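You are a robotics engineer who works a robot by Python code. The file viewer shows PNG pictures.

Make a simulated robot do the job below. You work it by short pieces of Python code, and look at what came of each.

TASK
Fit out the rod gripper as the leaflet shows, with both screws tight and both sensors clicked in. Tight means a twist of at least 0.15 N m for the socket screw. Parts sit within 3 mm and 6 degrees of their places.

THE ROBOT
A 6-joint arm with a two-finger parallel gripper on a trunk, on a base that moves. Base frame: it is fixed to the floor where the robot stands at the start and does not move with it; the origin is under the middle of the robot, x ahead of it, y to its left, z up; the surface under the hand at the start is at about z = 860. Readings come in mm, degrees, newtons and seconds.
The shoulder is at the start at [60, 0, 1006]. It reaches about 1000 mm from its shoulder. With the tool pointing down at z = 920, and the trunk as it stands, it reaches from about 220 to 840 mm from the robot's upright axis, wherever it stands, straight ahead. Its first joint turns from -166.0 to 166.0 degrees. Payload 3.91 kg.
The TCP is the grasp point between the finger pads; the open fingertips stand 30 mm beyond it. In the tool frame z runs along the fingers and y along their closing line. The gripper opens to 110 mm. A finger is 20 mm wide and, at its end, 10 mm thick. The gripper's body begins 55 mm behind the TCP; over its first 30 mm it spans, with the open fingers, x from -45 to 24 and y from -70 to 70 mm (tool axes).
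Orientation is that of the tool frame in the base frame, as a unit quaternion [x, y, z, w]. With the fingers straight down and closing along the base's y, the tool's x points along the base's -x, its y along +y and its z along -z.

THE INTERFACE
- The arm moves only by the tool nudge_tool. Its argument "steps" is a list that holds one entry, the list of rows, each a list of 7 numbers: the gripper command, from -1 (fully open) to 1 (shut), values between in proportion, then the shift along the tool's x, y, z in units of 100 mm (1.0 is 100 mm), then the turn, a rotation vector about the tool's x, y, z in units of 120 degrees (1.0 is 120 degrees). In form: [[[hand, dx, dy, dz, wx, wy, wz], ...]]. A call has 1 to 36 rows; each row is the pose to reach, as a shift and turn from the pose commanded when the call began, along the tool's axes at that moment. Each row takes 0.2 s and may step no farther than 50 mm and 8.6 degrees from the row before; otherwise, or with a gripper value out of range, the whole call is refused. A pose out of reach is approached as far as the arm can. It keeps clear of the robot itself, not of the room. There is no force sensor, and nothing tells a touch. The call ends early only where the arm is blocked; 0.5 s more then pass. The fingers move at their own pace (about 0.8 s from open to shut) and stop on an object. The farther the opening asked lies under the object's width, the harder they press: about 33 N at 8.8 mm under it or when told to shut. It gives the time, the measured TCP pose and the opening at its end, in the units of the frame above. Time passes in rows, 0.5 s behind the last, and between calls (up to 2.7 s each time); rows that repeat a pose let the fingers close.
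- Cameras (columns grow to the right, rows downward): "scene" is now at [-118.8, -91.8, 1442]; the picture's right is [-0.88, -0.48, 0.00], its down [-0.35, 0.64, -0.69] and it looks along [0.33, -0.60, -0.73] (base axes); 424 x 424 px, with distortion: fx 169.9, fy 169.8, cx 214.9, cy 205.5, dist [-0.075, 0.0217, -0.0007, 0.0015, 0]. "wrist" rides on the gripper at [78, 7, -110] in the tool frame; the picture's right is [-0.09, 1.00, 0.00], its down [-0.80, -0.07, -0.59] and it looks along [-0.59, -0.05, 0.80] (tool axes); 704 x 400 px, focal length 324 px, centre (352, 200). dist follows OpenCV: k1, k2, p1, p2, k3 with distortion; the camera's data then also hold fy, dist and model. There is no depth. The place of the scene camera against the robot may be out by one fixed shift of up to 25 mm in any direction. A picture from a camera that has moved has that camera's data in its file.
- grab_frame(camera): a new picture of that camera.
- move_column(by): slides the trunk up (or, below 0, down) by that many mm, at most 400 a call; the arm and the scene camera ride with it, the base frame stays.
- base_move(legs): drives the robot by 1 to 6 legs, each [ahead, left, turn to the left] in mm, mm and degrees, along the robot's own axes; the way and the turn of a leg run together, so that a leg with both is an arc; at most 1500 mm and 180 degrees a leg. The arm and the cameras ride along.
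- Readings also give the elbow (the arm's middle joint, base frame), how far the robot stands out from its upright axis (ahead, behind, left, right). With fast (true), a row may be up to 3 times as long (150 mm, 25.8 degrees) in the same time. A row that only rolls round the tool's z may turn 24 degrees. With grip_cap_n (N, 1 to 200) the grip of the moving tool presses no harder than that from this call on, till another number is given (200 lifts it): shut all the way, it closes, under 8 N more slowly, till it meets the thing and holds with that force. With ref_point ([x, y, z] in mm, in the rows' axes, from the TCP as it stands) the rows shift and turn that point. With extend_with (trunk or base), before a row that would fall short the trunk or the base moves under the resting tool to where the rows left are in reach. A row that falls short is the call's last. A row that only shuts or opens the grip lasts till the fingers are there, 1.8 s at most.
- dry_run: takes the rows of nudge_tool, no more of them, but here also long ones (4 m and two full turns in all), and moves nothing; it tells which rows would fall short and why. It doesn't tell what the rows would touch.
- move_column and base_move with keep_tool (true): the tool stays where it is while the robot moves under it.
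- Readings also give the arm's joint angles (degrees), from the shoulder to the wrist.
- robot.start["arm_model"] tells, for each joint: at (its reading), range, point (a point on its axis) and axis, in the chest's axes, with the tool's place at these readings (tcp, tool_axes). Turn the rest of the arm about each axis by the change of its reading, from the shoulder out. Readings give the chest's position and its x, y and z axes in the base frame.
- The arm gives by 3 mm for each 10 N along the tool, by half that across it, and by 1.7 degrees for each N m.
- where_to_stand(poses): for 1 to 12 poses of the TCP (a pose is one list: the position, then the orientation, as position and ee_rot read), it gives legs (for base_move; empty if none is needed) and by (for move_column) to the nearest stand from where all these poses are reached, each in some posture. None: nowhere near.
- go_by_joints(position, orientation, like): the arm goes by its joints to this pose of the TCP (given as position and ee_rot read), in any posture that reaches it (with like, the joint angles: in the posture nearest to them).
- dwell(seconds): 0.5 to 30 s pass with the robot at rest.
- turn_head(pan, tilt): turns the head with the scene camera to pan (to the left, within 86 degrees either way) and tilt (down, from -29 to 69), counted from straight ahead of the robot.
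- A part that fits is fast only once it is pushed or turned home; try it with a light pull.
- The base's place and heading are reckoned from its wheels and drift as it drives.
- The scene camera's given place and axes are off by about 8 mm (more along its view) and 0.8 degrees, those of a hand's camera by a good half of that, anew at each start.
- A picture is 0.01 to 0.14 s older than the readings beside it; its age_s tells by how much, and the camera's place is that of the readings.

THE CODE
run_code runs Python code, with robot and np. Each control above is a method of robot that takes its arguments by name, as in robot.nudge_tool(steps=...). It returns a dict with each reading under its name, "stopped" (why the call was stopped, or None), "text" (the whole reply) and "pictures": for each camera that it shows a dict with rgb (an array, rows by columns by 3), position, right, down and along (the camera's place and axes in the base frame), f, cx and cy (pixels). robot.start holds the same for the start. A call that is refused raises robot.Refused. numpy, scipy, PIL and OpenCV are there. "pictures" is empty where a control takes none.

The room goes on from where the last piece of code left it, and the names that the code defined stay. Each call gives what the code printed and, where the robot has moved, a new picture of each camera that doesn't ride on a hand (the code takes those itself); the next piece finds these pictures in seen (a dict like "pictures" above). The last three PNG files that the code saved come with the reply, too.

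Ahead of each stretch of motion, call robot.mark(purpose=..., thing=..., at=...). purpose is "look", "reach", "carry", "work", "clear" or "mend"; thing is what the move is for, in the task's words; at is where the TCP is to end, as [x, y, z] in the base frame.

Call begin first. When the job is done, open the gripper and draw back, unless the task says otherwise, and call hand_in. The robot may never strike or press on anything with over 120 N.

Request:
begin()

```text
The code runs in /workdir/runs/start0.
t: 0.0
position: [497.6, -101.4, 1120.5]
ee_rot: [0.0, 1.0, 0.001, 0.0]
opening: 109.9
joint angles: [4.7, 19.2, 0.0, 79.3, 0.0, 81.5, -4.7]
elbow: [155.0, -10.5, 1426.7]
trunk travel left (down, up): [-421.0, 119.0]
robot x, y, heading: [-1.0, -3.1, -0.3]
stands out: [542.0, 280.0, 280.0, 280.0]
chest position: [0.1, -0.3, 1005.9]
chest axes: [[1.0, 0.0, -0.0007], [0.0, 1.0, 0.0002], [0.0007, -0.0002, 1.0]]
head pan, tilt: [-61.3, 46.7]
at 0 s; pictures: scene
```

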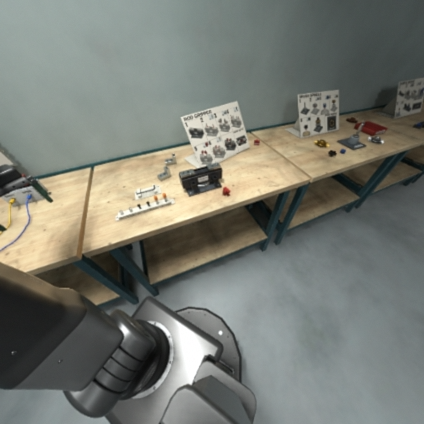

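```python
import numpy as np, cv2, json
from PIL import Image
for k,v in robot.start.items():
    if k!='pictures': print(k, v)
for k,p in robot.start['pictures'].items():
    print(k,{a:b for a,b in p.items() if a!='rgb'})
im=robot.start['pictures']['scene']['rgb']
Image.fromarray(im).resize((1272,1272),Image.LANCZOS).save('s0.png')
Image.fromarray(im[85:245,100:280]).resize((1260,1120),Image.LANCZOS).save('s0c.png')
r=robot.grab_frame(camera='wrist')
print(r['text'])
p=r['pictures']['wrist']
print({a:b for a,b in p.items() if a!='rgb'})
Image.fromarray(p['rgb']).save('w0.png')
print([m for m in dir(robot) if not m.startswith('_')])
```

```text
stopped None
text t: 0.0
position: [497.6, -101.4, 1120.5]
ee_rot: [0.0, 1.0, 0.001, 0.0]
opening: 109.9
joint angles: [4.7, 19.2, 0.0, 79.3, 0.0, 81.5, -4.7]
elbow: [155.0, -10.5, 1426.7]
trunk travel left (down, up): [-421.0, 119.0]
robot x, y, heading: [-1.0, -3.1, -0.3]
stands out: [542.0, 280.0, 280.0, 280.0]
chest position: [0.1, -0.3, 1005.9]
chest axes: [[1.0, 0.0, -0.0007], [0.0, 1.0, 0.0002], [0.0007, -0.0002, 1.0]]
head pan, tilt: [-61.3, 46.7]
t 0.0
position [497.6, -101.4, 1120.5]
ee_rot [0.0, 1.0, 0.001, 0.0]
opening 109.9
joint angles [4.7, 19.2, 0.0, 79.3, 0.0, 81.5, -4.7]
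elbow [155.0, -10.5, 1426.7]
trunk travel left (down, up) [-421.0, 119.0]
robot x, y, heading [-1.0, -3.1, -0.3]
stands out [542.0, 280.0, 280.0, 280.0]
chest position [0.1, -0.3, 1005.9]
chest axes [[1.0, 0.0, -0.0007], [0.0, 1.0, 0.0002], [0.0007, -0.0002, 1.0]]
head pan, tilt [-61.3, 46.7]
arm_model {'at': [4.65, 19.22, 0.0, 79.26, 0.0, 81.52, -4.65], 'range': [[-164.0, 164.0], [-84.0, 118.0], [0.0, 0.0], [2.0, 152.0], [-164.0, 164.0], [-115.0, 115.0], [-172.0, 172.0]], 'point': [[59.4, 0.2, -179.8], [59.3, 0.2, 0.2], [101.5, -3.2, 122.0], [153.0, -7.3, 422.7], [259.2, -16.0, 356.4], [495.3, -100.5, 320.5], [495.4, -100.6, 250.5]], 'axis': [[0.0007, -0.0002, -1.0], [0.0811, 0.9967, -0.0002], [0.0, 0.0, 0.0], [0.0811, 0.9967, -0.0002], [0.9859, -0.0803, -0.1467], [0.0811, 0.9967, -0.0002], [0.0007, -0.0003, -1.0]], 'slides': [False, False, False, False, False, False, False], 'tcp': [495.5, -100.6, 115.5], 'tool_axes': [[-1.0, 0.0, -0.0007], [0.0, 1.0, -0.0003], [0.0007, -0.0003, -1.0]]}
scene {'position': array([-118.8,  -91.8, 1442. ]), 'right': array([-8.769e-01, -4.808e-01,  5.000e-04]), 'down': array([-0.3503,  0.6381, -0.6856]), 'along': array([ 0.3293, -0.6014, -0.7279]), 'f': 169.9, 'cx': 214.9, 'cy': 205.5, 'fy': 169.8, 'dist': array([-0.075 ,  0.0217, -0.0007,  0.0015,  0.    ]), 'model': 'radial', 'age_s': 0.025}
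wrist {'position': array([ 419.5,  -94.4, 1230.5]), 'right': array([ 0.0882,  0.9961, -0.0011]), 'down': array([ 0.8019, -0.0703,  0.5933]), 'along': array([ 0.5909, -0.0532, -0.805 ]), 'f': 324.4, 'cx': 352.0, 'cy': 200.0, 'age_s': 0.046}
taken
{'position': array([ 419.5,  -94.4, 1230.5]), 'right': array([ 0.0882,  0.9961, -0.0011]), 'down': array([ 0.8019, -0.0703,  0.5933]), 'along': array([ 0.5909, -0.0532, -0.805 ]), 'f': 324.4, 'cx': 352.0, 'cy': 200.0, 'age_s': 0.046}
['Refused', 'start']
at 0 s; pictures: s0.png, s0c.png, w0.png
```

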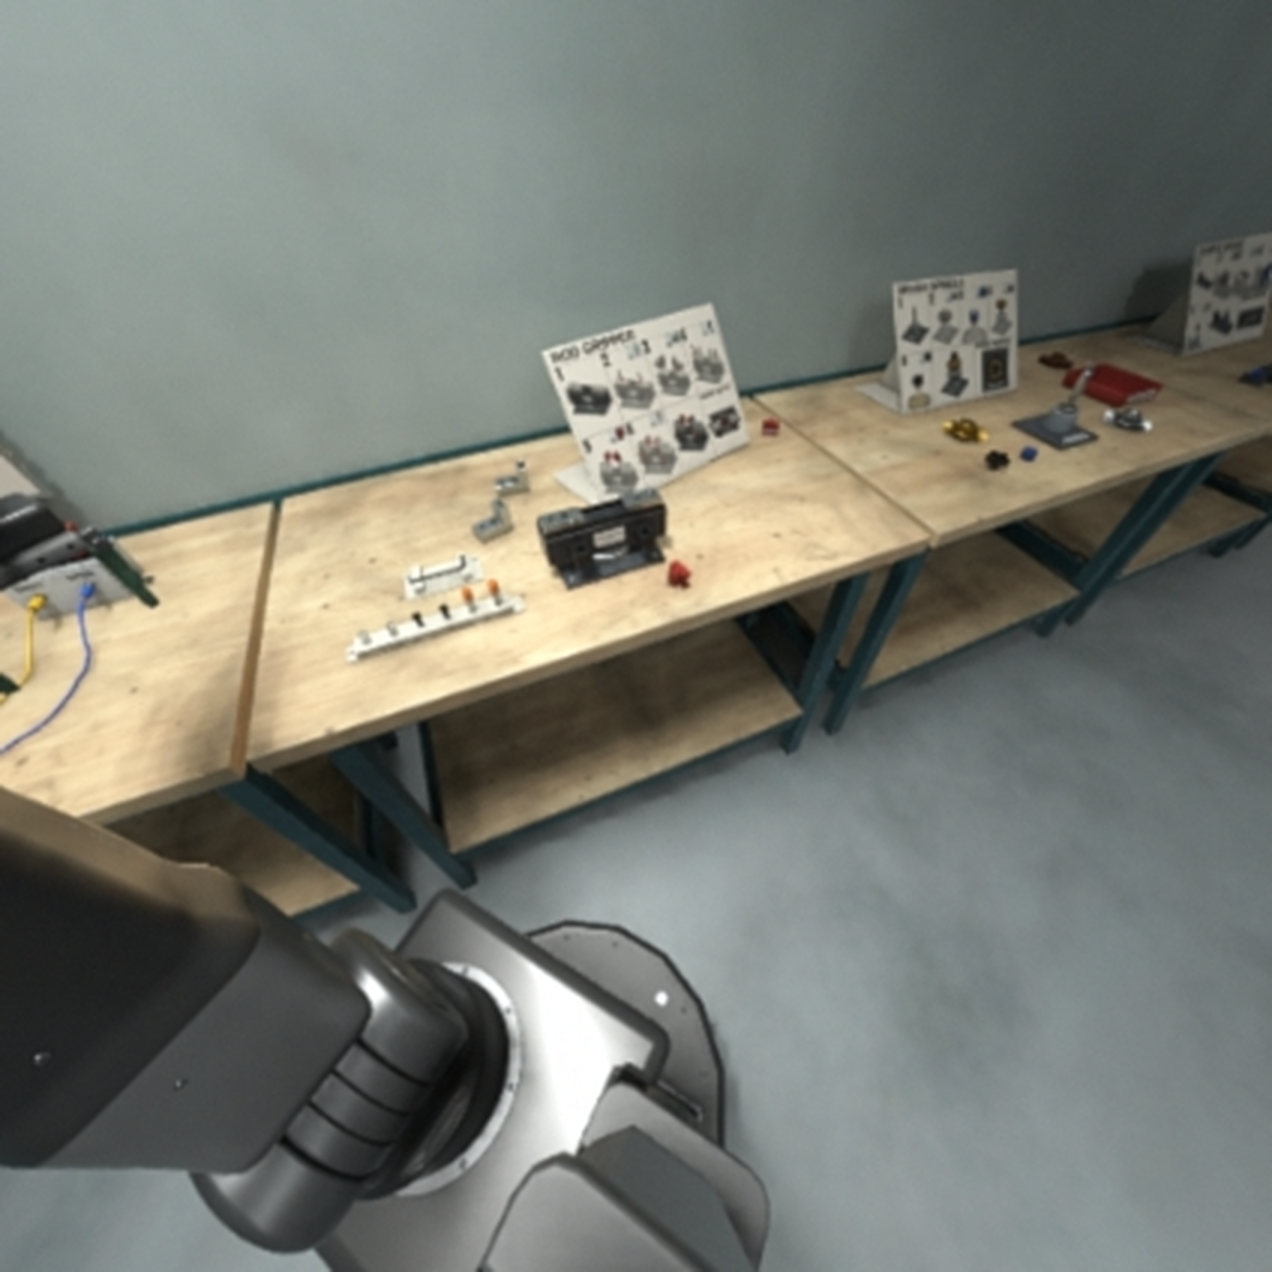

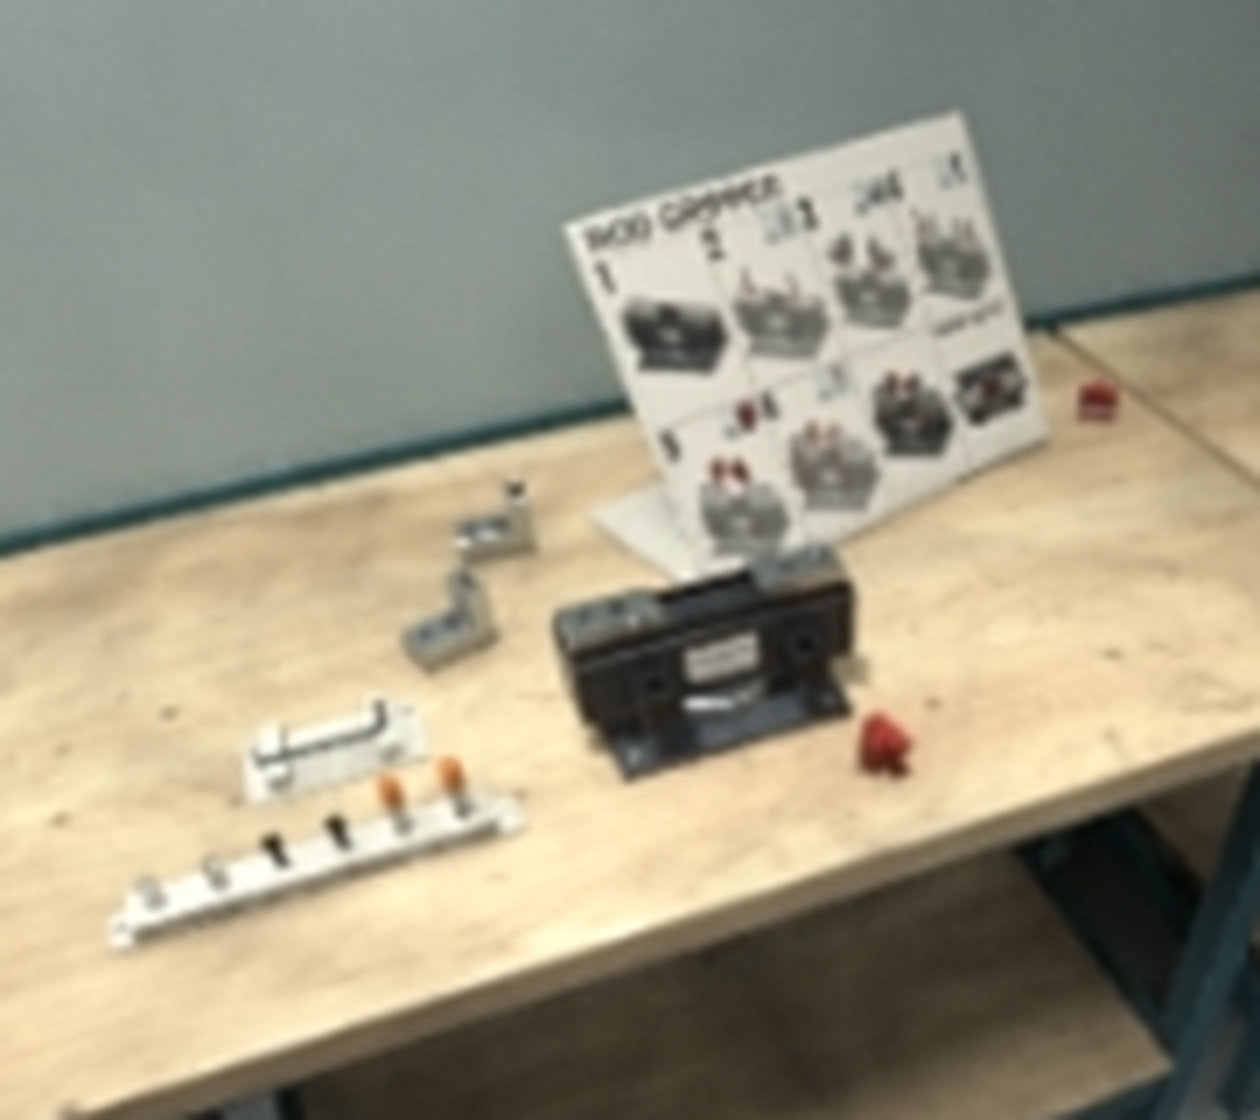

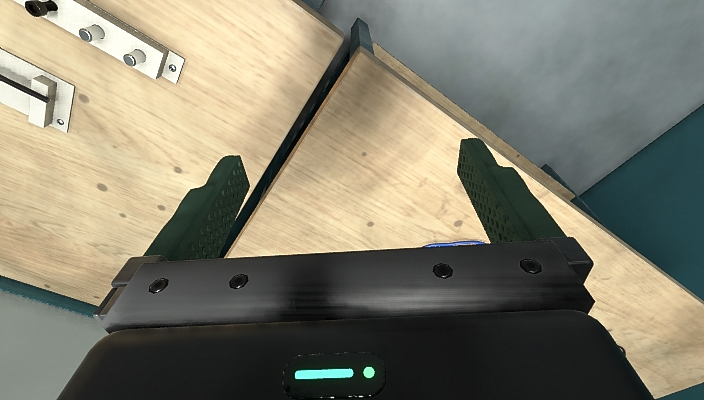

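```python
from scipy.spatial.transform import Rotation as Rot
np.set_printoptions(precision=2,suppress=True,linewidth=160)
def KD(p):
    K=np.array([[p['f'],0,p['cx']],[0,p.get('fy',p['f']),p['cy']],[0,0,1.]])
    return K,np.array(p.get('dist',np.zeros(5)),float)
def Rc(p): return np.array([p['right'],p['down'],p['along']],float).T
def ray(p,u,v):
    K,D=KD(p)
    n=cv2.undistortPointsIter(np.array([[[u,v]]],float),K,D,None,None,(3,100,1e-9))[0,0]
    d=Rc(p)@np.array([n[0],n[1],1.]); return d/np.linalg.norm(d)
def onz(p,u,v,z):
    d=ray(p,u,v); o=np.array(p['position'],float); return o+d*(z-o[2])/d[2]
def proj(p,X):
    X=np.atleast_2d(np.array(X,float)); K,D=KD(p)
    c=(X-p['position'])@Rc(p)
    return cv2.projectPoints(c,np.zeros(3),np.zeros(3),K,D)[0][:,0]
def tri(obs):
    A=np.zeros((3,3));b=np.zeros(3)
    for p,u,v in obs:
        d=ray(p,u,v);M=np.eye(3)-np.outer(d,d);A+=M;b+=M@p['position']
    X=np.linalg.solve(A,b)
    return X,[np.round(proj(p,X)[0]-[u,v],1) for p,u,v in obs]
S0=robot.start['pictures']['scene']; W0=p
for n,(u,v,z) in dict(fl=(248,762,860),fr=(928,540,860),bl=(280,502,860),br=(752,398,860),rackL=(352,655,862),rackR=(520,603,862),baseFL=(569,587,865),baseFR=(664,567,865),red1=(679,576,870),red2=(770,428,870),fing1=(492,527,870),fing2=(511,485,870),key=(440,575,880),leafL=(600,502,860),leafR=(748,443,860)).items():
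    print(n,onz(S0,u/3,v/3,z))
print(onz(W0,173,67,862),onz(W0,360,50,860),onz(W0,345,35,860),onz(W0,300,0,860),onz(W0,700,305,860), onz(W0,60,122,862))
print(tri([(S0,352/3,655/3),(W0,173,67)]))
```

```text
fl [ 467.73 -101.99  860.  ]
fr [ -225.95 -1000.45   860.  ]
bl [ 972.55 -493.16  860.  ]
br [  280.7  -1422.87   860.  ]
rackL [ 489.27 -290.75  862.  ]
rackR [ 334.19 -500.44  862.  ]
baseFL [ 283.81 -567.05  865.  ]
baseFR [ 169.29 -686.62  865.  ]
red1 [ 134.47 -673.3   870.  ]
red2 [  175.74 -1258.28   870.  ]
fing1 [ 500.67 -628.46  870.  ]
fing2 [ 561.52 -758.56  870.  ]
key [ 479.85 -475.21  880.  ]
leafL [ 374.32 -805.62  860.  ]
leafR [  201.18 -1179.43   860.  ]
[ 494.58 -296.31  862.  ] [495.8  -93.07 860.  ] [ 480.13 -107.43  860.  ] [ 445.57 -148.06  860.  ] [989.64 504.42 860.  ] [ 543.56 -457.55  862.  ]
(array([ 494.27, -294.61,  859.24]), [array([ 0.2, -0.6]), array([ 2.5, -1.1])])
at 0 s; pictures: none, as the robot has not moved
```

```python
e=onz(S0,928/3,540/3,860)-onz(S0,248/3,762/3,860); e/=np.linalg.norm(e)
Lv=-e; Av=np.array([Lv[1],-Lv[0],0]); print(Av,Lv,np.degrees(np.arctan2(Av[1],Av[0])))
Rb=np.array([Av,Lv,[0,0,1.]]).T
def B(X): return np.array(X)@Rb
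def Wd(b): return Rb@np.array(b,float)
for n,(u,v,z) in dict(fl=(248,762,860),footL=(470,882,0),footR=(792,750,0),shelfL=(455,848,150),shelfR=(800,712,150),rackL=(352,655,862),rackR=(520,603,862),baseFL=(569,587,865),baseFR=(664,567,865),red1=(679,576,870),red2=(770,428,870),fing1=(492,527,870),fing2=(511,485,870),key=(440,575,880),leafL=(600,502,860),leafR=(748,443,860)).items():
    print(n,B(onz(S0,u/3,v/3,z)))
from scipy.optimize import least_squares
def leafpts(x):
    o=np.array([x[0],x[1],862]); u=np.array([np.cos(x[2]),np.sin(x[2]),0]); n=np.array([-u[1],u[0],0])
    v=np.cos(x[3])*np.array([0,0,1])+np.sin(x[3])*n
    return np.array([o,o+u*x[4],o+u*x[4]+v*x[5],o+v*x[5]])
obs=np.array([[100+700/7,85+585/7],[100+1050/7,85+440/7],[100+960/7,85+110/7],[100+565/7,85+225/7]])-0.5
s=least_squares(lambda x:(proj(S0,leafpts(x))-obs).ravel(),[374,-805,-2.0,0.3,410,280]);print(s.x,s.fun);print(B(leafpts(s.x)))
LEAF=leafpts(s.x)
AM=robot.start['arm_model']
def fk_chest(q,allpts=False):
    R=np.eye(3);t=np.zeros(3);pts=[]
    for i in range(7):
        ax=np.array(AM['axis'][i]);pt=np.array(AM['point'][i])
        pts.append(R@pt+t)
        if np.linalg.norm(ax)<.5: continue
        Ri=Rot.from_rotvec(ax/np.linalg.norm(ax)*np.radians(q[i]-AM['at'][i])).as_matrix()
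        t=t+R@(pt-Ri@pt);R=R@Ri
    P=R@np.array(AM['tcp'])+t;Rt=R@np.array(AM['tool_axes']).T
    return (P,Rt,pts) if allpts else (P,Rt)
print(fk_chest(AM['at']))
lo=np.array([r[0] for r in AM['range']]);hi=np.array([r[1] for r in AM['range']])
idx=[0,1,3,4,5,6]
def ik_chest(P,R,q0):
    def f(x):
        q=np.zeros(7);q[idx]=x;p,r=fk_chest(q)
        return np.r_[p-P,300*Rot.from_matrix(R.T@r).as_rotvec()]
    s=least_squares(f,np.clip(np.array(q0,float)[idx],lo[idx]+.1,hi[idx]-.1),bounds=(lo[idx],hi[idx]))
    q=np.zeros(7);q[idx]=s.x;return q,np.linalg.norm(s.fun)
Rd=np.diag([-1.,1,-1])
for r_ in [300,400,500,700,800,840,860]:
    print(r_,ik_chest(np.array([r_,0,900-1006.]),Rd,AM['at']))
```

```text
[ 0.79 -0.61  0.  ] [ 0.61  0.79 -0.  ] -37.671051400358536
fl [432.55 205.11 860.  ]
footL [503.12 125.22   0.  ]
footR [ 492.52 -882.81    0.  ]
shelfL [541.13 115.92 150.  ]
shelfR [ 533.09 -900.51  150.  ]
rackL [564.95  68.87 862.  ]
rackR [ 570.36 -191.88  862.  ]
baseFL [ 571.18 -275.4   865.  ]
baseFR [ 553.61 -440.02  865.  ]
red1 [ 517.91 -450.76  870.  ]
red2 [ 908.07 -888.57  870.  ]
fing1 [ 780.36 -191.47  870.  ]
fing2 [ 908.03 -257.27  870.  ]
key [670.24 -82.9  880.  ]
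leafL [ 788.62 -408.91  860.  ]
leafR [ 880.02 -810.61  860.  ]
[ 366.78 -790.95   -1.96    0.54  429.    303.14] [ 0.23  0.55 -0.28 -0.66  0.25  1.08 -0.22 -0.89]
[[ 773.69 -401.91  862.  ]
 [ 889.27 -815.05  862.  ]
 [1040.43 -772.76 1121.34]
 [ 924.85 -359.63 1121.34]]
(array([ 495.5, -100.6,  115.5]), array([[-1.,  0.,  0.],
       [ 0.,  1., -0.],
       [-0., -0., -1.]]))
300 (array([-15.64,  16.57,   0.  , 129.92,   0.05,  33.55,  15.59]), np.float64(1.016272108595116e-11))
400 (array([-10.98,  26.08,   0.  , 114.43,   0.04,  39.52,  10.95]), np.float64(2.3932557240440344e-11))
500 (array([-8.47, 35.13,  0.  , 97.83,  0.03, 47.07,  8.44]), np.float64(1.7271593128854046e-13))
700 (array([-5.81, 55.43,  0.  , 57.6 ,  0.02, 67.01,  5.8 ]), np.float64(2.7074618923644164e-13))
800 (array([-5.03, 70.07,  0.  , 27.23,  0.02, 82.74,  5.02]), np.float64(1.6974147493727267e-13))
840 (array([-4.77, 80.29,  0.  ,  5.52,  0.02, 94.22,  4.77]), np.float64(3.5281994154212915e-13))
860 (array([-4.75, 82.05,  0.  ,  2.  , -0.11, 94.58,  4.74]), np.float64(13.229151303961228))
at 0 s; pictures: none, as the robot has not moved
```

```python
d=Wd([135,-480,0]); th=np.radians(-37.7)
v=Rot.from_euler('z',-th/2).apply(d)/(np.sin(th/2)/(th/2)); print(v)
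end=d+Rot.from_euler('z',th).apply([497.6,-101.4,1120.5])
robot.mark(purpose='reach',thing='rod gripper',at=[float(x) for x in end])
r=robot.base_move(legs=[[float(v[0]),float(v[1]),-37.7]]);print(r['text'])
r=robot.turn_head(pan=0,tilt=36);print(r['text'])
ST=r
def grab(c='wrist'):
    return robot.grab_frame(camera=c)['pictures'][c]
def show(p,name,box=None,s=2,pts=None,grid=None):
    im=p['rgb'] if isinstance(p,dict) else p
    x0,y0,x1,y1=box if box else (0,0,im.shape[1],im.shape[0])
    o=cv2.resize(np.ascontiguousarray(im[y0:y1,x0:x1]).astype(np.uint8),None,fx=s,fy=s,interpolation=cv2.INTER_CUBIC)
    if pts is not None:
        for u,v in pts:
            c=(int(round((u-x0+.5)*s-.5)),int(round((v-y0+.5)*s-.5)))
            cv2.drawMarker(o,c,(255,0,255),cv2.MARKER_CROSS,9,1)
    if grid:
        for u in range((x0//grid+1)*grid,x1,grid):
            c=int(round((u-x0+.5)*s-.5));cv2.line(o,(c,0),(c,8),(0,255,255),1);cv2.putText(o,str(u),(c-12,20),0,.4,(0,255,255),1)
        for v in range((y0//grid+1)*grid,y1,grid):
            c=int(round((v-y0+.5)*s-.5));cv2.line(o,(0,c),(8,c),(0,255,255),1);cv2.putText(o,str(v),(10,c+4),0,.4,(0,255,255),1)
    Image.fromarray(o).save(name);return o
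S1=grab('scene');W1=grab()
show(S1,'s1.png',s=3);show(W1,'w1.png',s=2)
print({a:b for a,b in S1.items() if a!='rgb'})
```

```text
[ -27.57 -506.98    0.  ]
t: 3.0
position: [149.6, -849.4, 1120.7]
ee_rot: [0.32, 0.948, 0.0, -0.001]
opening: 109.9
joint angles: [4.6, 19.3, 0.0, 79.2, 0.0, 81.6, -4.6]
elbow: [-67.0, -565.3, 1428.5]
trunk travel left (down, up): [-421.0, 119.0]
robot x, y, heading: [-185.1, -470.8, -37.1]
stands out: [543.0, 280.0, 280.0, 280.0]
chest position: [-184.1, -469.0, 1005.1]
chest axes: [[0.7953, -0.6062, -0.0008], [0.6062, 0.7953, -0.0002], [0.0007, -0.0003, 1.0]]
head pan, tilt: [-61.3, 46.7]
t: 4.7
position: [149.3, -848.9, 1120.3]
ee_rot: [0.32, 0.948, 0.0, -0.001]
opening: 109.9
joint angles: [4.6, 19.3, 0.0, 79.2, 0.0, 81.6, -4.6]
elbow: [-67.0, -565.3, 1428.5]
trunk travel left (down, up): [-421.0, 119.0]
robot x, y, heading: [-185.1, -470.8, -37.1]
stands out: [543.0, 280.0, 280.0, 280.0]
chest position: [-184.3, -469.3, 1005.1]
chest axes: [[0.7954, -0.606, -0.0008], [0.606, 0.7954, 0.0002], [0.0005, -0.0006, 1.0]]
head pan, tilt: [-0.1, 36.0]
{'position': array([-227.7, -436. , 1462.7]), 'right': array([-0.61, -0.79, -0.  ]), 'down': array([-0.47,  0.36, -0.81]), 'along': array([ 0.64, -0.49, -0.59]), 'f': 169.9, 'cx': 214.9, 'cy': 205.5, 'fy': 169.8, 'dist': array([-0.07,  0.02, -0.  ,  0.  ,  0.  ]), 'model': 'radial', 'age_s': 0.051}
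at 5 s; pictures: scene, s1.png, w1.png
```

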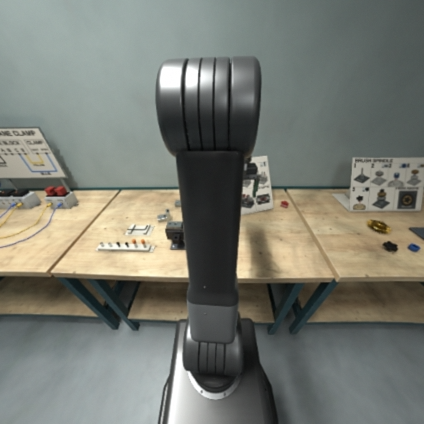

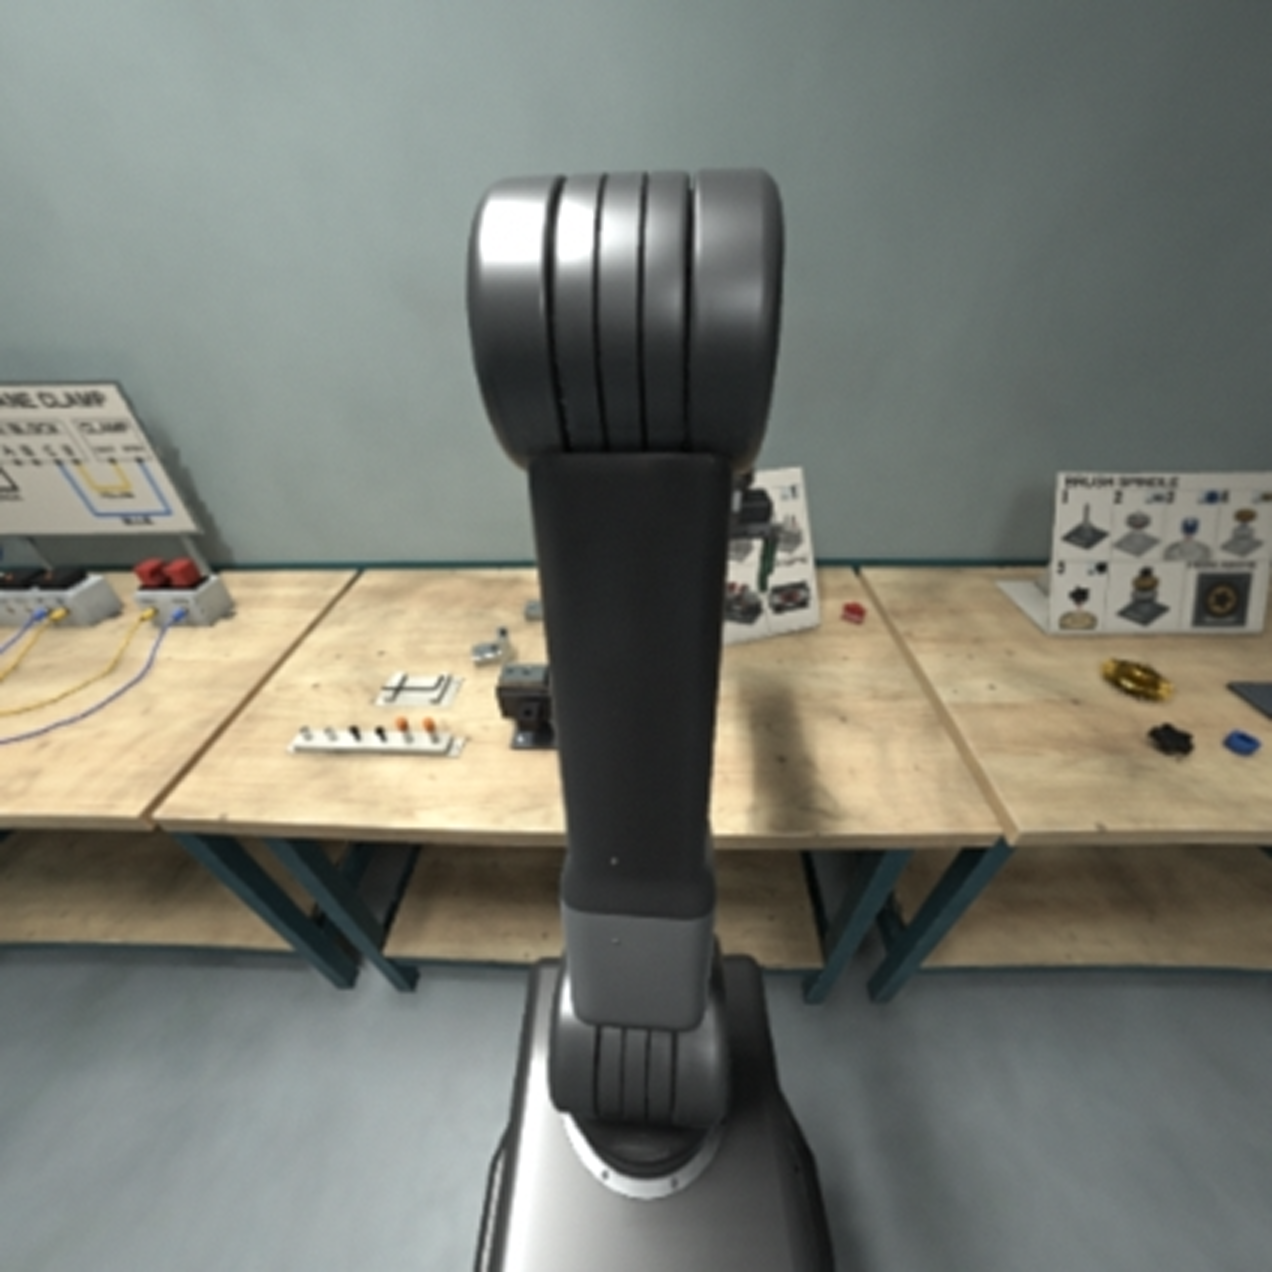

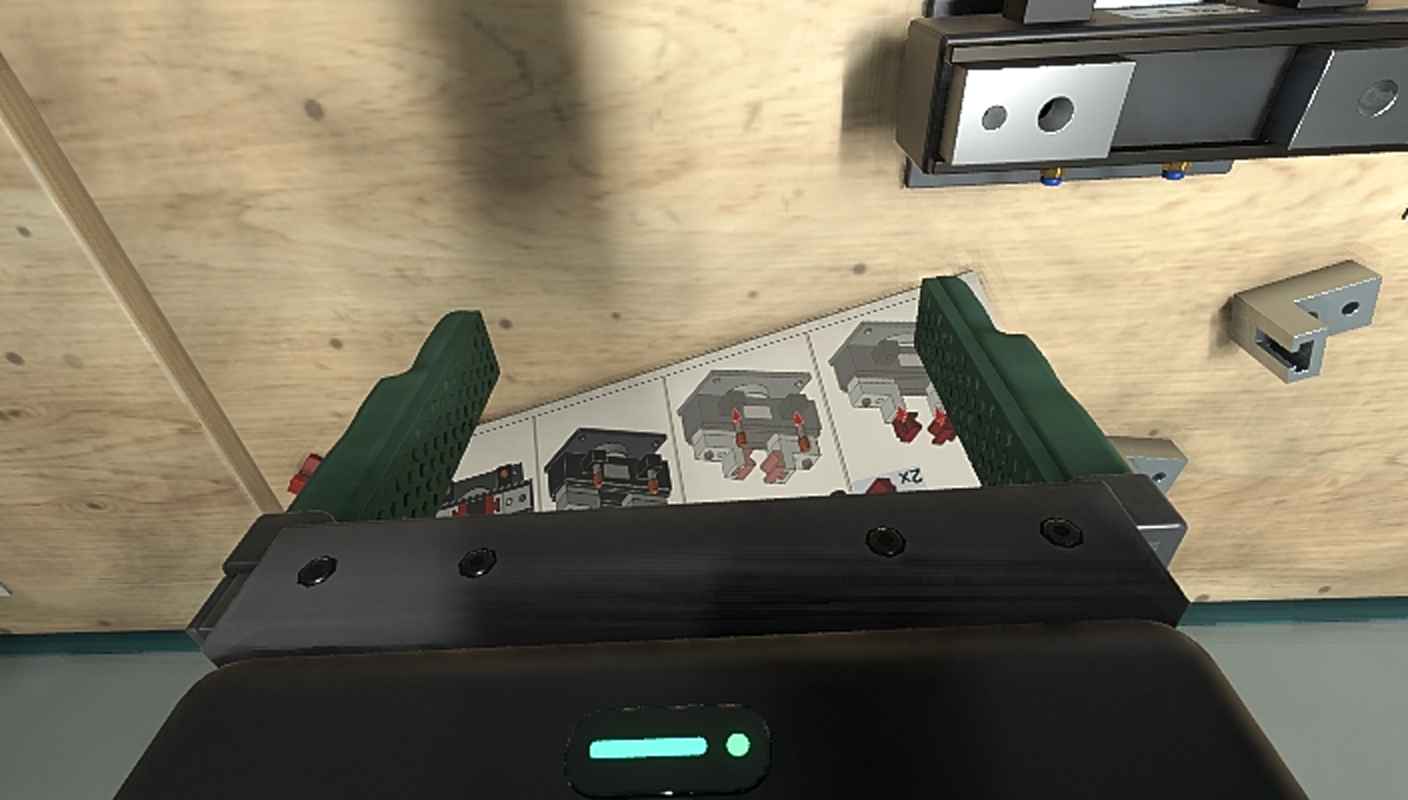

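```python
from scipy.spatial.transform import Slerp
def pose(r): return np.array(r['position'],float),Rot.from_quat(r['ee_rot']).as_matrix()
CP,CR=pose(ST); CG=-1.0
LOG=[]
def gcmd(op): return float(np.clip(1-2*op/110.,-1,1))
def Rtool(yaw=0,pitch=0,roll=0):
    # bench frame: tool down, camera on the robot's side; yaw about z, pitch tips the fingers forward
    return Rb@Rot.from_euler('z',yaw,degrees=True).as_matrix()@Rot.from_euler('y',-pitch,degrees=True).as_matrix()@Rot.from_euler('x',roll,degrees=True).as_matrix()@Rd
def plan(wps,v=44,w=7.6,blend=0.35,ease=True):
    # wps: (P world, R, grip[, speed factor]); returns list of (P,R,g)
    Ps=[CP]+[np.array(x[0],float) for x in wps];Rs=[CR]+[x[1] for x in wps];Gs=[CG]+[x[2] for x in wps]
    T=[0]
    for i in range(1,len(Ps)):
        vv=wps[i-1][3] if len(wps[i-1])>3 else v
        ang=np.degrees(Rot.from_matrix(Rs[i-1].T@Rs[i]).magnitude())
        T.append(T[-1]+max(np.linalg.norm(Ps[i]-Ps[i-1])/vv,ang/w,0.3))
    T=np.array(T);Ps=np.array(Ps);sl=Slerp(T,Rot.from_matrix(np.array(Rs)))
    tot=T[-1]
    ra=1.5 if ease and tot>2.5 else 0
    n=int(np.ceil(tot+ra-1e-6)); out=[]
    for k in range(1,n+1):
        t=k/n*(tot+ra)
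        if ra:
            s=t*t/(2*ra) if t<ra else (tot-(tot+ra-t)**2/(2*ra) if t>tot else t-ra/2)
        else: s=t
        s=min(max(s,0),tot); h=min(blend,s,tot-s)
        ss=np.linspace(s-h,s+h,7)
        P=np.array([np.interp(ss,T,Ps[:,j]).mean() for j in range(3)])
        out.append((P,sl(s).as_matrix(),float(np.interp(s,T,Gs))))
    return out
def rows_of(path):
    return [[float(g)]+[float(x) for x in CR.T@(P-CP)/100]+[float(x) for x in np.degrees(Rot.from_matrix(CR.T@R).as_rotvec())/120] for P,R,g in path]
def send(path,quiet=False,**kw):
    global CP,CR,CG,ST
    for i in range(0,len(path),36):
        ch=path[i:i+36]
        r=robot.nudge_tool(steps=[rows_of(ch)],**kw);ST=r
        CP,CR,CG=ch[-1][0].copy(),ch[-1][1].copy(),ch[-1][2]
        P,R=pose(r)
        LOG.append((CP.copy(),CR.copy(),CG,r))
        if not quiet or r['stopped']:
            print('t',r['t'],'at',B(P),'err',B(P-CP),'rot err',B(np.degrees(Rot.from_matrix(R@CR.T).as_rotvec())),'open',r['opening'],'q',r['joint angles'],'stopped',r['stopped'])
        if r['stopped']:
            print(r['text']);break
    return r
def go(wps,v=44,w=7.6,blend=0.35,ease=True,**kw): return send(plan(wps,v,w,blend,ease),**kw)
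def chestT():
    return np.array(ST['chest position']),np.array(ST['chest axes']).T
def ikw(P,R,q0=None):
    c,Rch=chestT()
    return ik_chest(Rch.T@(P-c),Rch.T@R,ST['joint angles'] if q0 is None else q0)
def check(path,every=1):
    q=ST['joint angles']
    for i,(P,R,g) in enumerate(path):
        q,e=ikw(P,R,q)
        if i%every==0 or i==len(path)-1 or e>1: print(i,B(P).round(0),q.round(0),round(e,1))
def mark(purpose,thing,P): robot.mark(purpose=purpose,thing=thing,at=[round(float(x),1) for x in P])
# camera in tool frame (nominal)
P0,R0=pose(robot.start)
camP=R0.T@(W0['position']-P0); camR=R0.T@Rc(W0); print(camP,camR.round(4))
def camat(P,R): 
    M=R@camR
    return dict(position=P+R@camP,right=M[:,0],down=M[:,1],along=M[:,2],f=324.4,cx=352.,cy=200.)
print(B(CP),B(onz(W1,487,135,862)),B(onz(W1,240,213,862)))
print('fixture',B(onz(W1,497,58,960)),B(onz(W1,528,57,960)),B(onz(W1,689,48,960)))
lu=LEAF[1]-LEAF[0];lu/=np.linalg.norm(lu);lv=LEAF[3]-LEAF[0];lv/=np.linalg.norm(lv);ln=np.cross(lu,lv);print(B(ln))
def leaflook(h,dist,u=214,pitch=42,off=0):
    tgt=LEAF[0]+lu*u+lv*h
    yaw=np.degrees(np.arctan2(B(-ln)[1],B(-ln)[0]))
    R=Rtool(yaw,pitch)
    d=R@camR@np.array([0,(90-200)/324.4,1]);d/=np.linalg.norm(d)
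    C=tgt-d*dist
    return C-R@camP,R
for h in (205,70):
    P,R=leaflook(h,255,pitch=36)
    c=camat(P,R)
    print(B(P),(P+R@[0,0,30]-LEAF[0])@ln,ikw(P,R));print(proj(c,[LEAF[0]+lu*a+lv*b for a in (0,429) for b in (0,140,270,303)]).round(0).tolist())
```

```text
[  78.1     7.22 -109.99] [[-0.09 -0.8  -0.59]
 [ 1.   -0.07 -0.05]
 [ 0.   -0.59  0.8 ]]
[ 636.96 -580.69 1120.3 ] [ 744.06 -422.64  862.  ] [ 839.19 -761.21  862.  ]
fixture [ 628.85 -465.65  960.  ] [ 630.12 -441.55  960.  ] [ 633.79 -319.19  960.  ]
[-0.82 -0.23  0.52]
[ 859.03 -599.89 1145.59] 94.51090239875766 (array([  9.35,  34.3 ,   0.  ,  56.99,  17.09,  56.46, -29.97]), np.float64(1.9033264069412667e-13))
[[702.0, -326.0], [666.0, -41.0], [641.0, 155.0], [636.0, 198.0], [-12.0, -219.0], [53.0, 23.0], [99.0, 195.0], [110.0, 233.0]]
[ 791.71 -618.72 1030.1 ] 94.51090239875762 (array([ 13.11,  32.69,   0.  ,  77.59,  25.74,  40.04, -43.86]), np.float64(2.7456963864924826e-13))
[[667.0, -50.0], [640.0, 162.0], [621.0, 314.0], [617.0, 348.0], [51.0, 15.0], [101.0, 201.0], [138.0, 337.0], [146.0, 368.0]]
at 5 s; pictures: none, as the robot has not moved
```

```python
LEAF=LEAF+Wd([-35,-10,0])
P,R=leaflook(175,265,u=205,pitch=36)
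print(B(P),(P+R@[0,0,30]-LEAF[0])@ln)
path=plan([(P,R,-1)]);check(path,3)
mark('look','leaflet',P)
r=send(path)
PICS={}
def snap(name,save=True,s=2,flip=False):
    p=grab(); p['P'],p['R']=pose(ST); p['CP'],p['CR']=CP.copy(),CR.copy(); p['open']=ST['opening']
    PICS[name]=p
    if save:
        im=p['rgb'][::-1,::-1] if flip else p['rgb']
        show(im,name+'.png',s=s,grid=None if flip else 50)
    return p
p=snap('leaf1',flip=True)
```

```text
[ 798.82 -607.28 1125.86] 104.46495880423802
0 [ 646. -582. 1121.] [ 5. 20.  0. 79.  0. 80. -6.] 0.0
3 [ 733. -596. 1124.] [  8.  23.   0.  74.   8.  63. -20.] 0.0
6 [ 799. -607. 1126.] [ 11.  28.   0.  70.  20.  51. -35.] 0.0
t 7.3 at [ 797.47 -607.11 1126.8 ] err [-1.35  0.18  0.94] rot err [ 0.04  0.04 -0.14] open 109.9 q [11.3, 27.4, 0.0, 70.0, 19.6, 51.0, -34.4] stopped None
at 7 s; pictures: scene, leaf1.png
```

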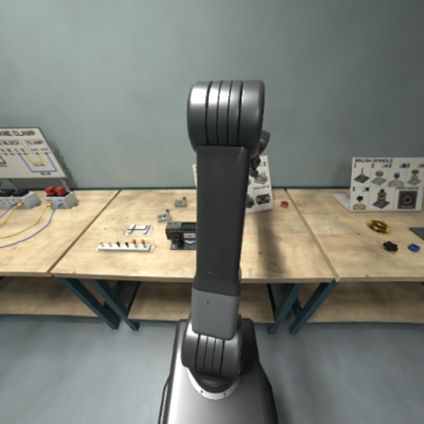

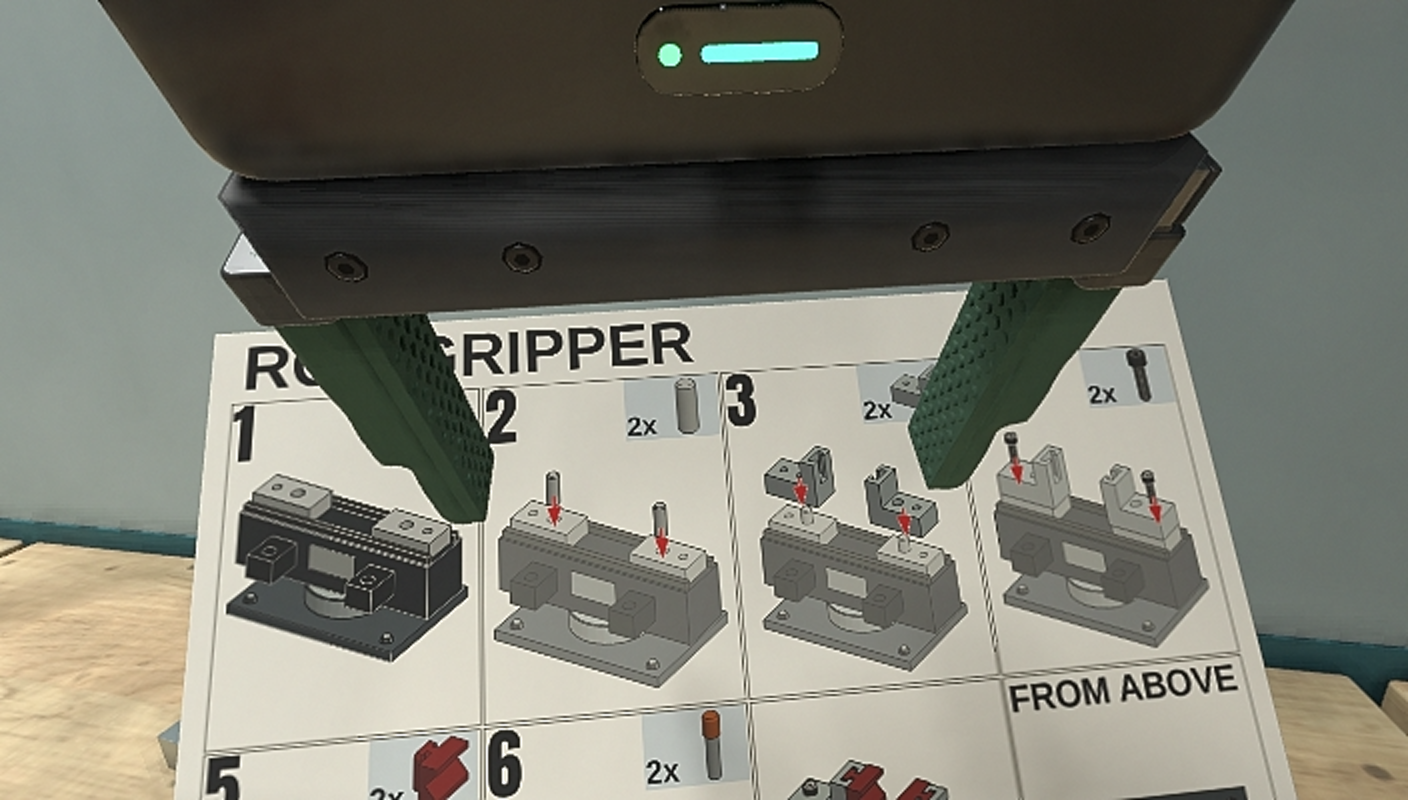

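```python
def stack(name,n=6):
    # mean of several frames while resting
    ims=[grab()['rgb'].astype(np.float32) for i in range(n)]
    m=np.mean([PICS[name]['rgb'].astype(np.float32)]+ims,0)
    PICS[name]['rgb']=np.clip(m.round(),0,255).astype(np.uint8); return PICS[name]
p=stack('leaf1',4)
show(p['rgb'][::-1,::-1],'a.png',box=(360,160,630,345),s=5)
P,R=leaflook(62,235,u=205,pitch=33)
print(B(P),(P+R@[0,0,30]-LEAF[0])@ln, B(P+R@camP))
mark('look','leaflet',P)
r=go([(P,R,-1)])
p=snap('leaf2',flip=True);p=stack('leaf2',4)
```

```text
[ 770.89 -616.02 1014.46] 72.45435574820817 [ 648.18 -642.86 1064.17]
t 8.8 at [ 769.1  -617.01 1017.2 ] err [-1.79 -0.98  2.74] rot err [ 0.26  0.1  -0.  ] open 109.9 q [12.8, 31.6, 0.0, 81.2, 23.7, 39.9, -42.4] stopped None
at 9 s; pictures: scene, a.png, leaf2.png
```

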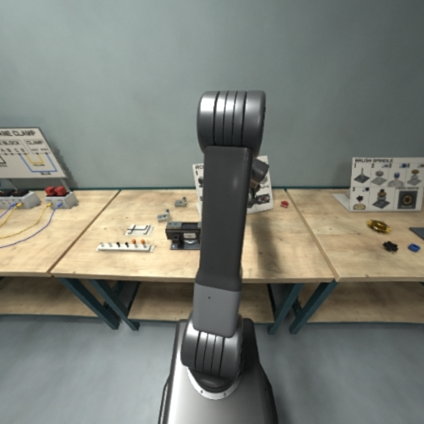

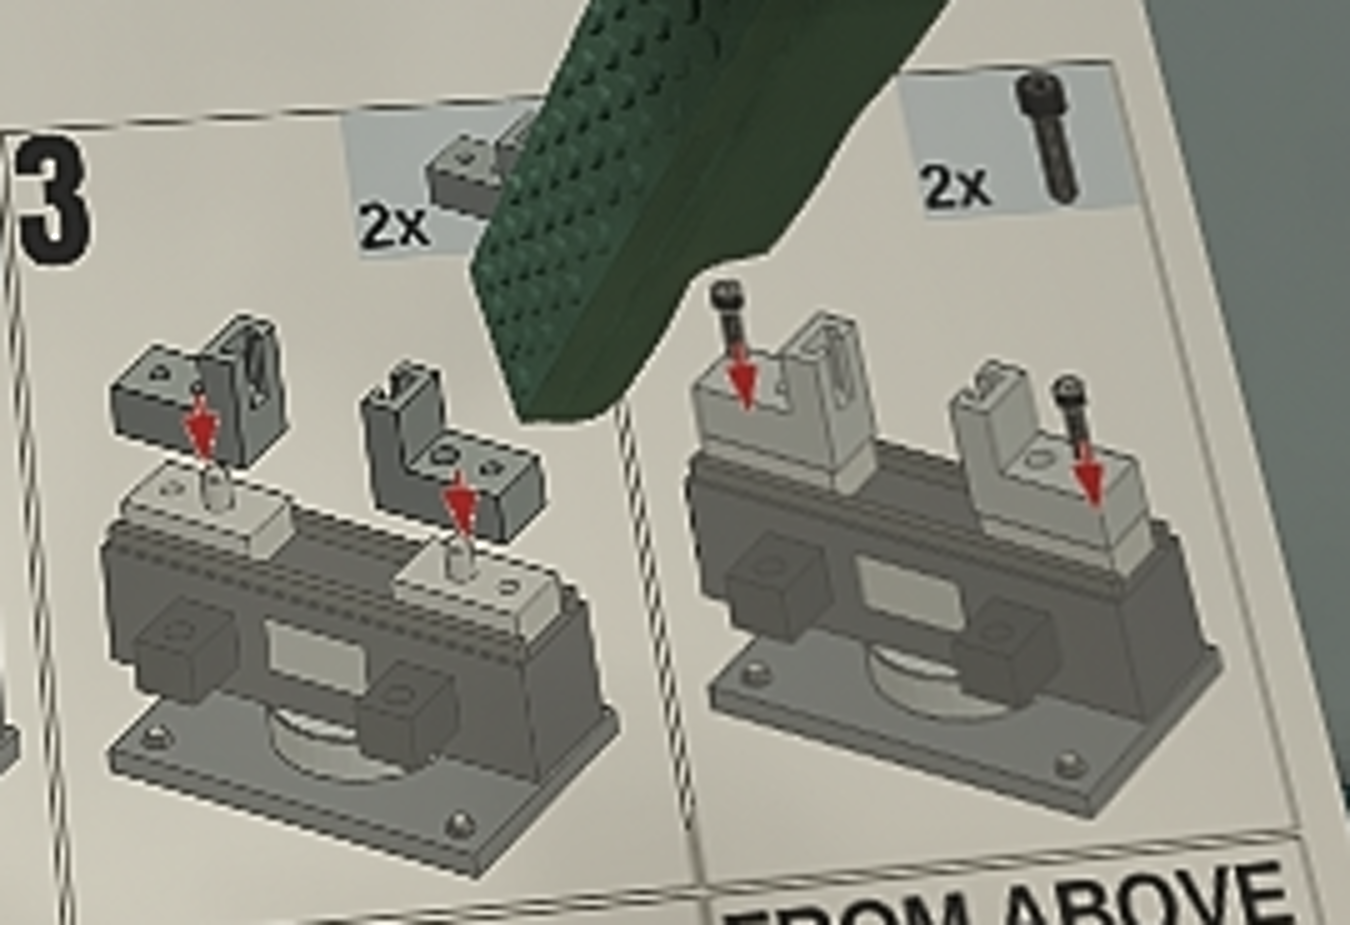

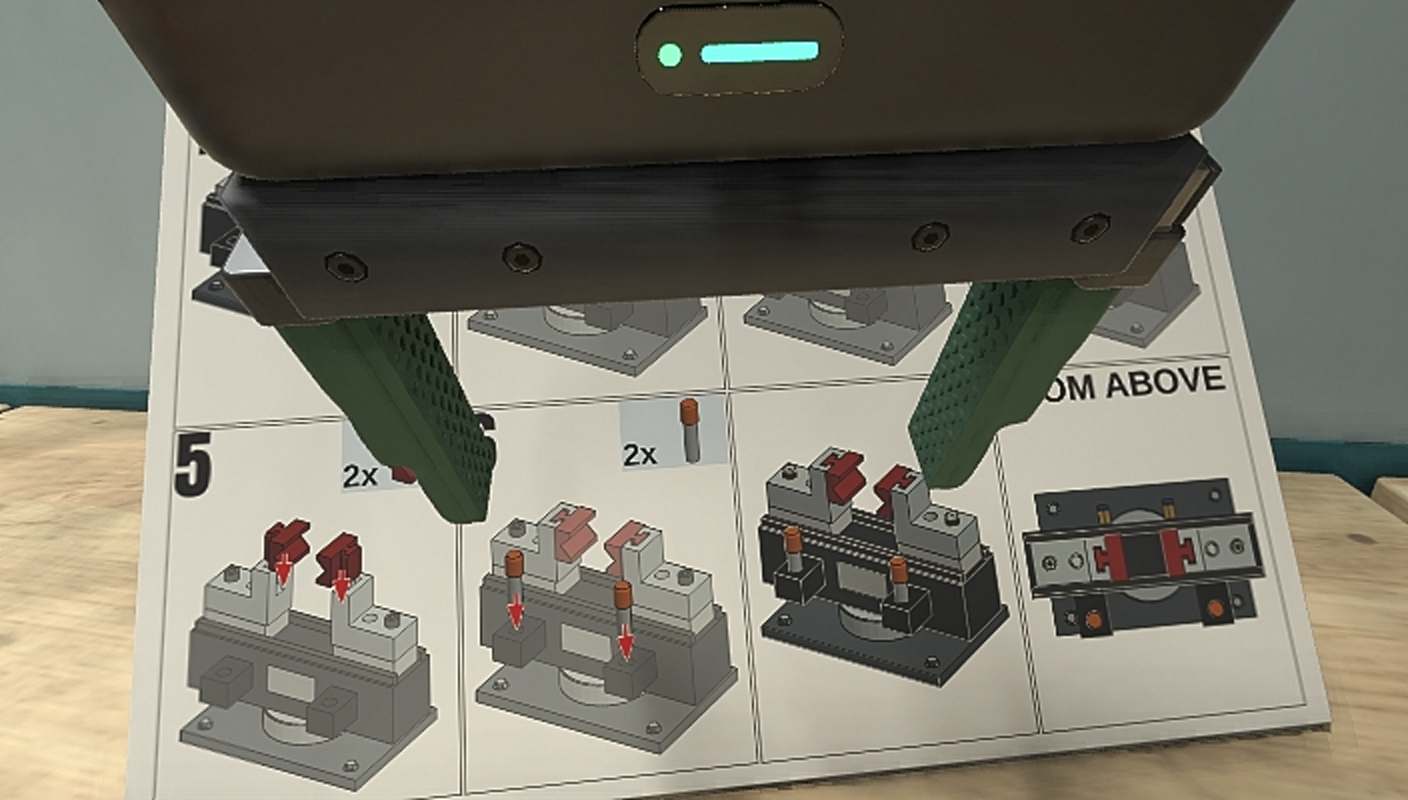

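```python
f=PICS['leaf2']['rgb'][::-1,::-1]
show(f,'a.png',box=(85,240,375,400),s=5)
show(f,'b.png',box=(370,210,645,350),s=5)
f=PICS['leaf1']['rgb'][::-1,::-1]
show(f,'c.png',box=(100,225,375,400),s=5)
```

```text
at 9 s; pictures: a.png, b.png, c.png
```

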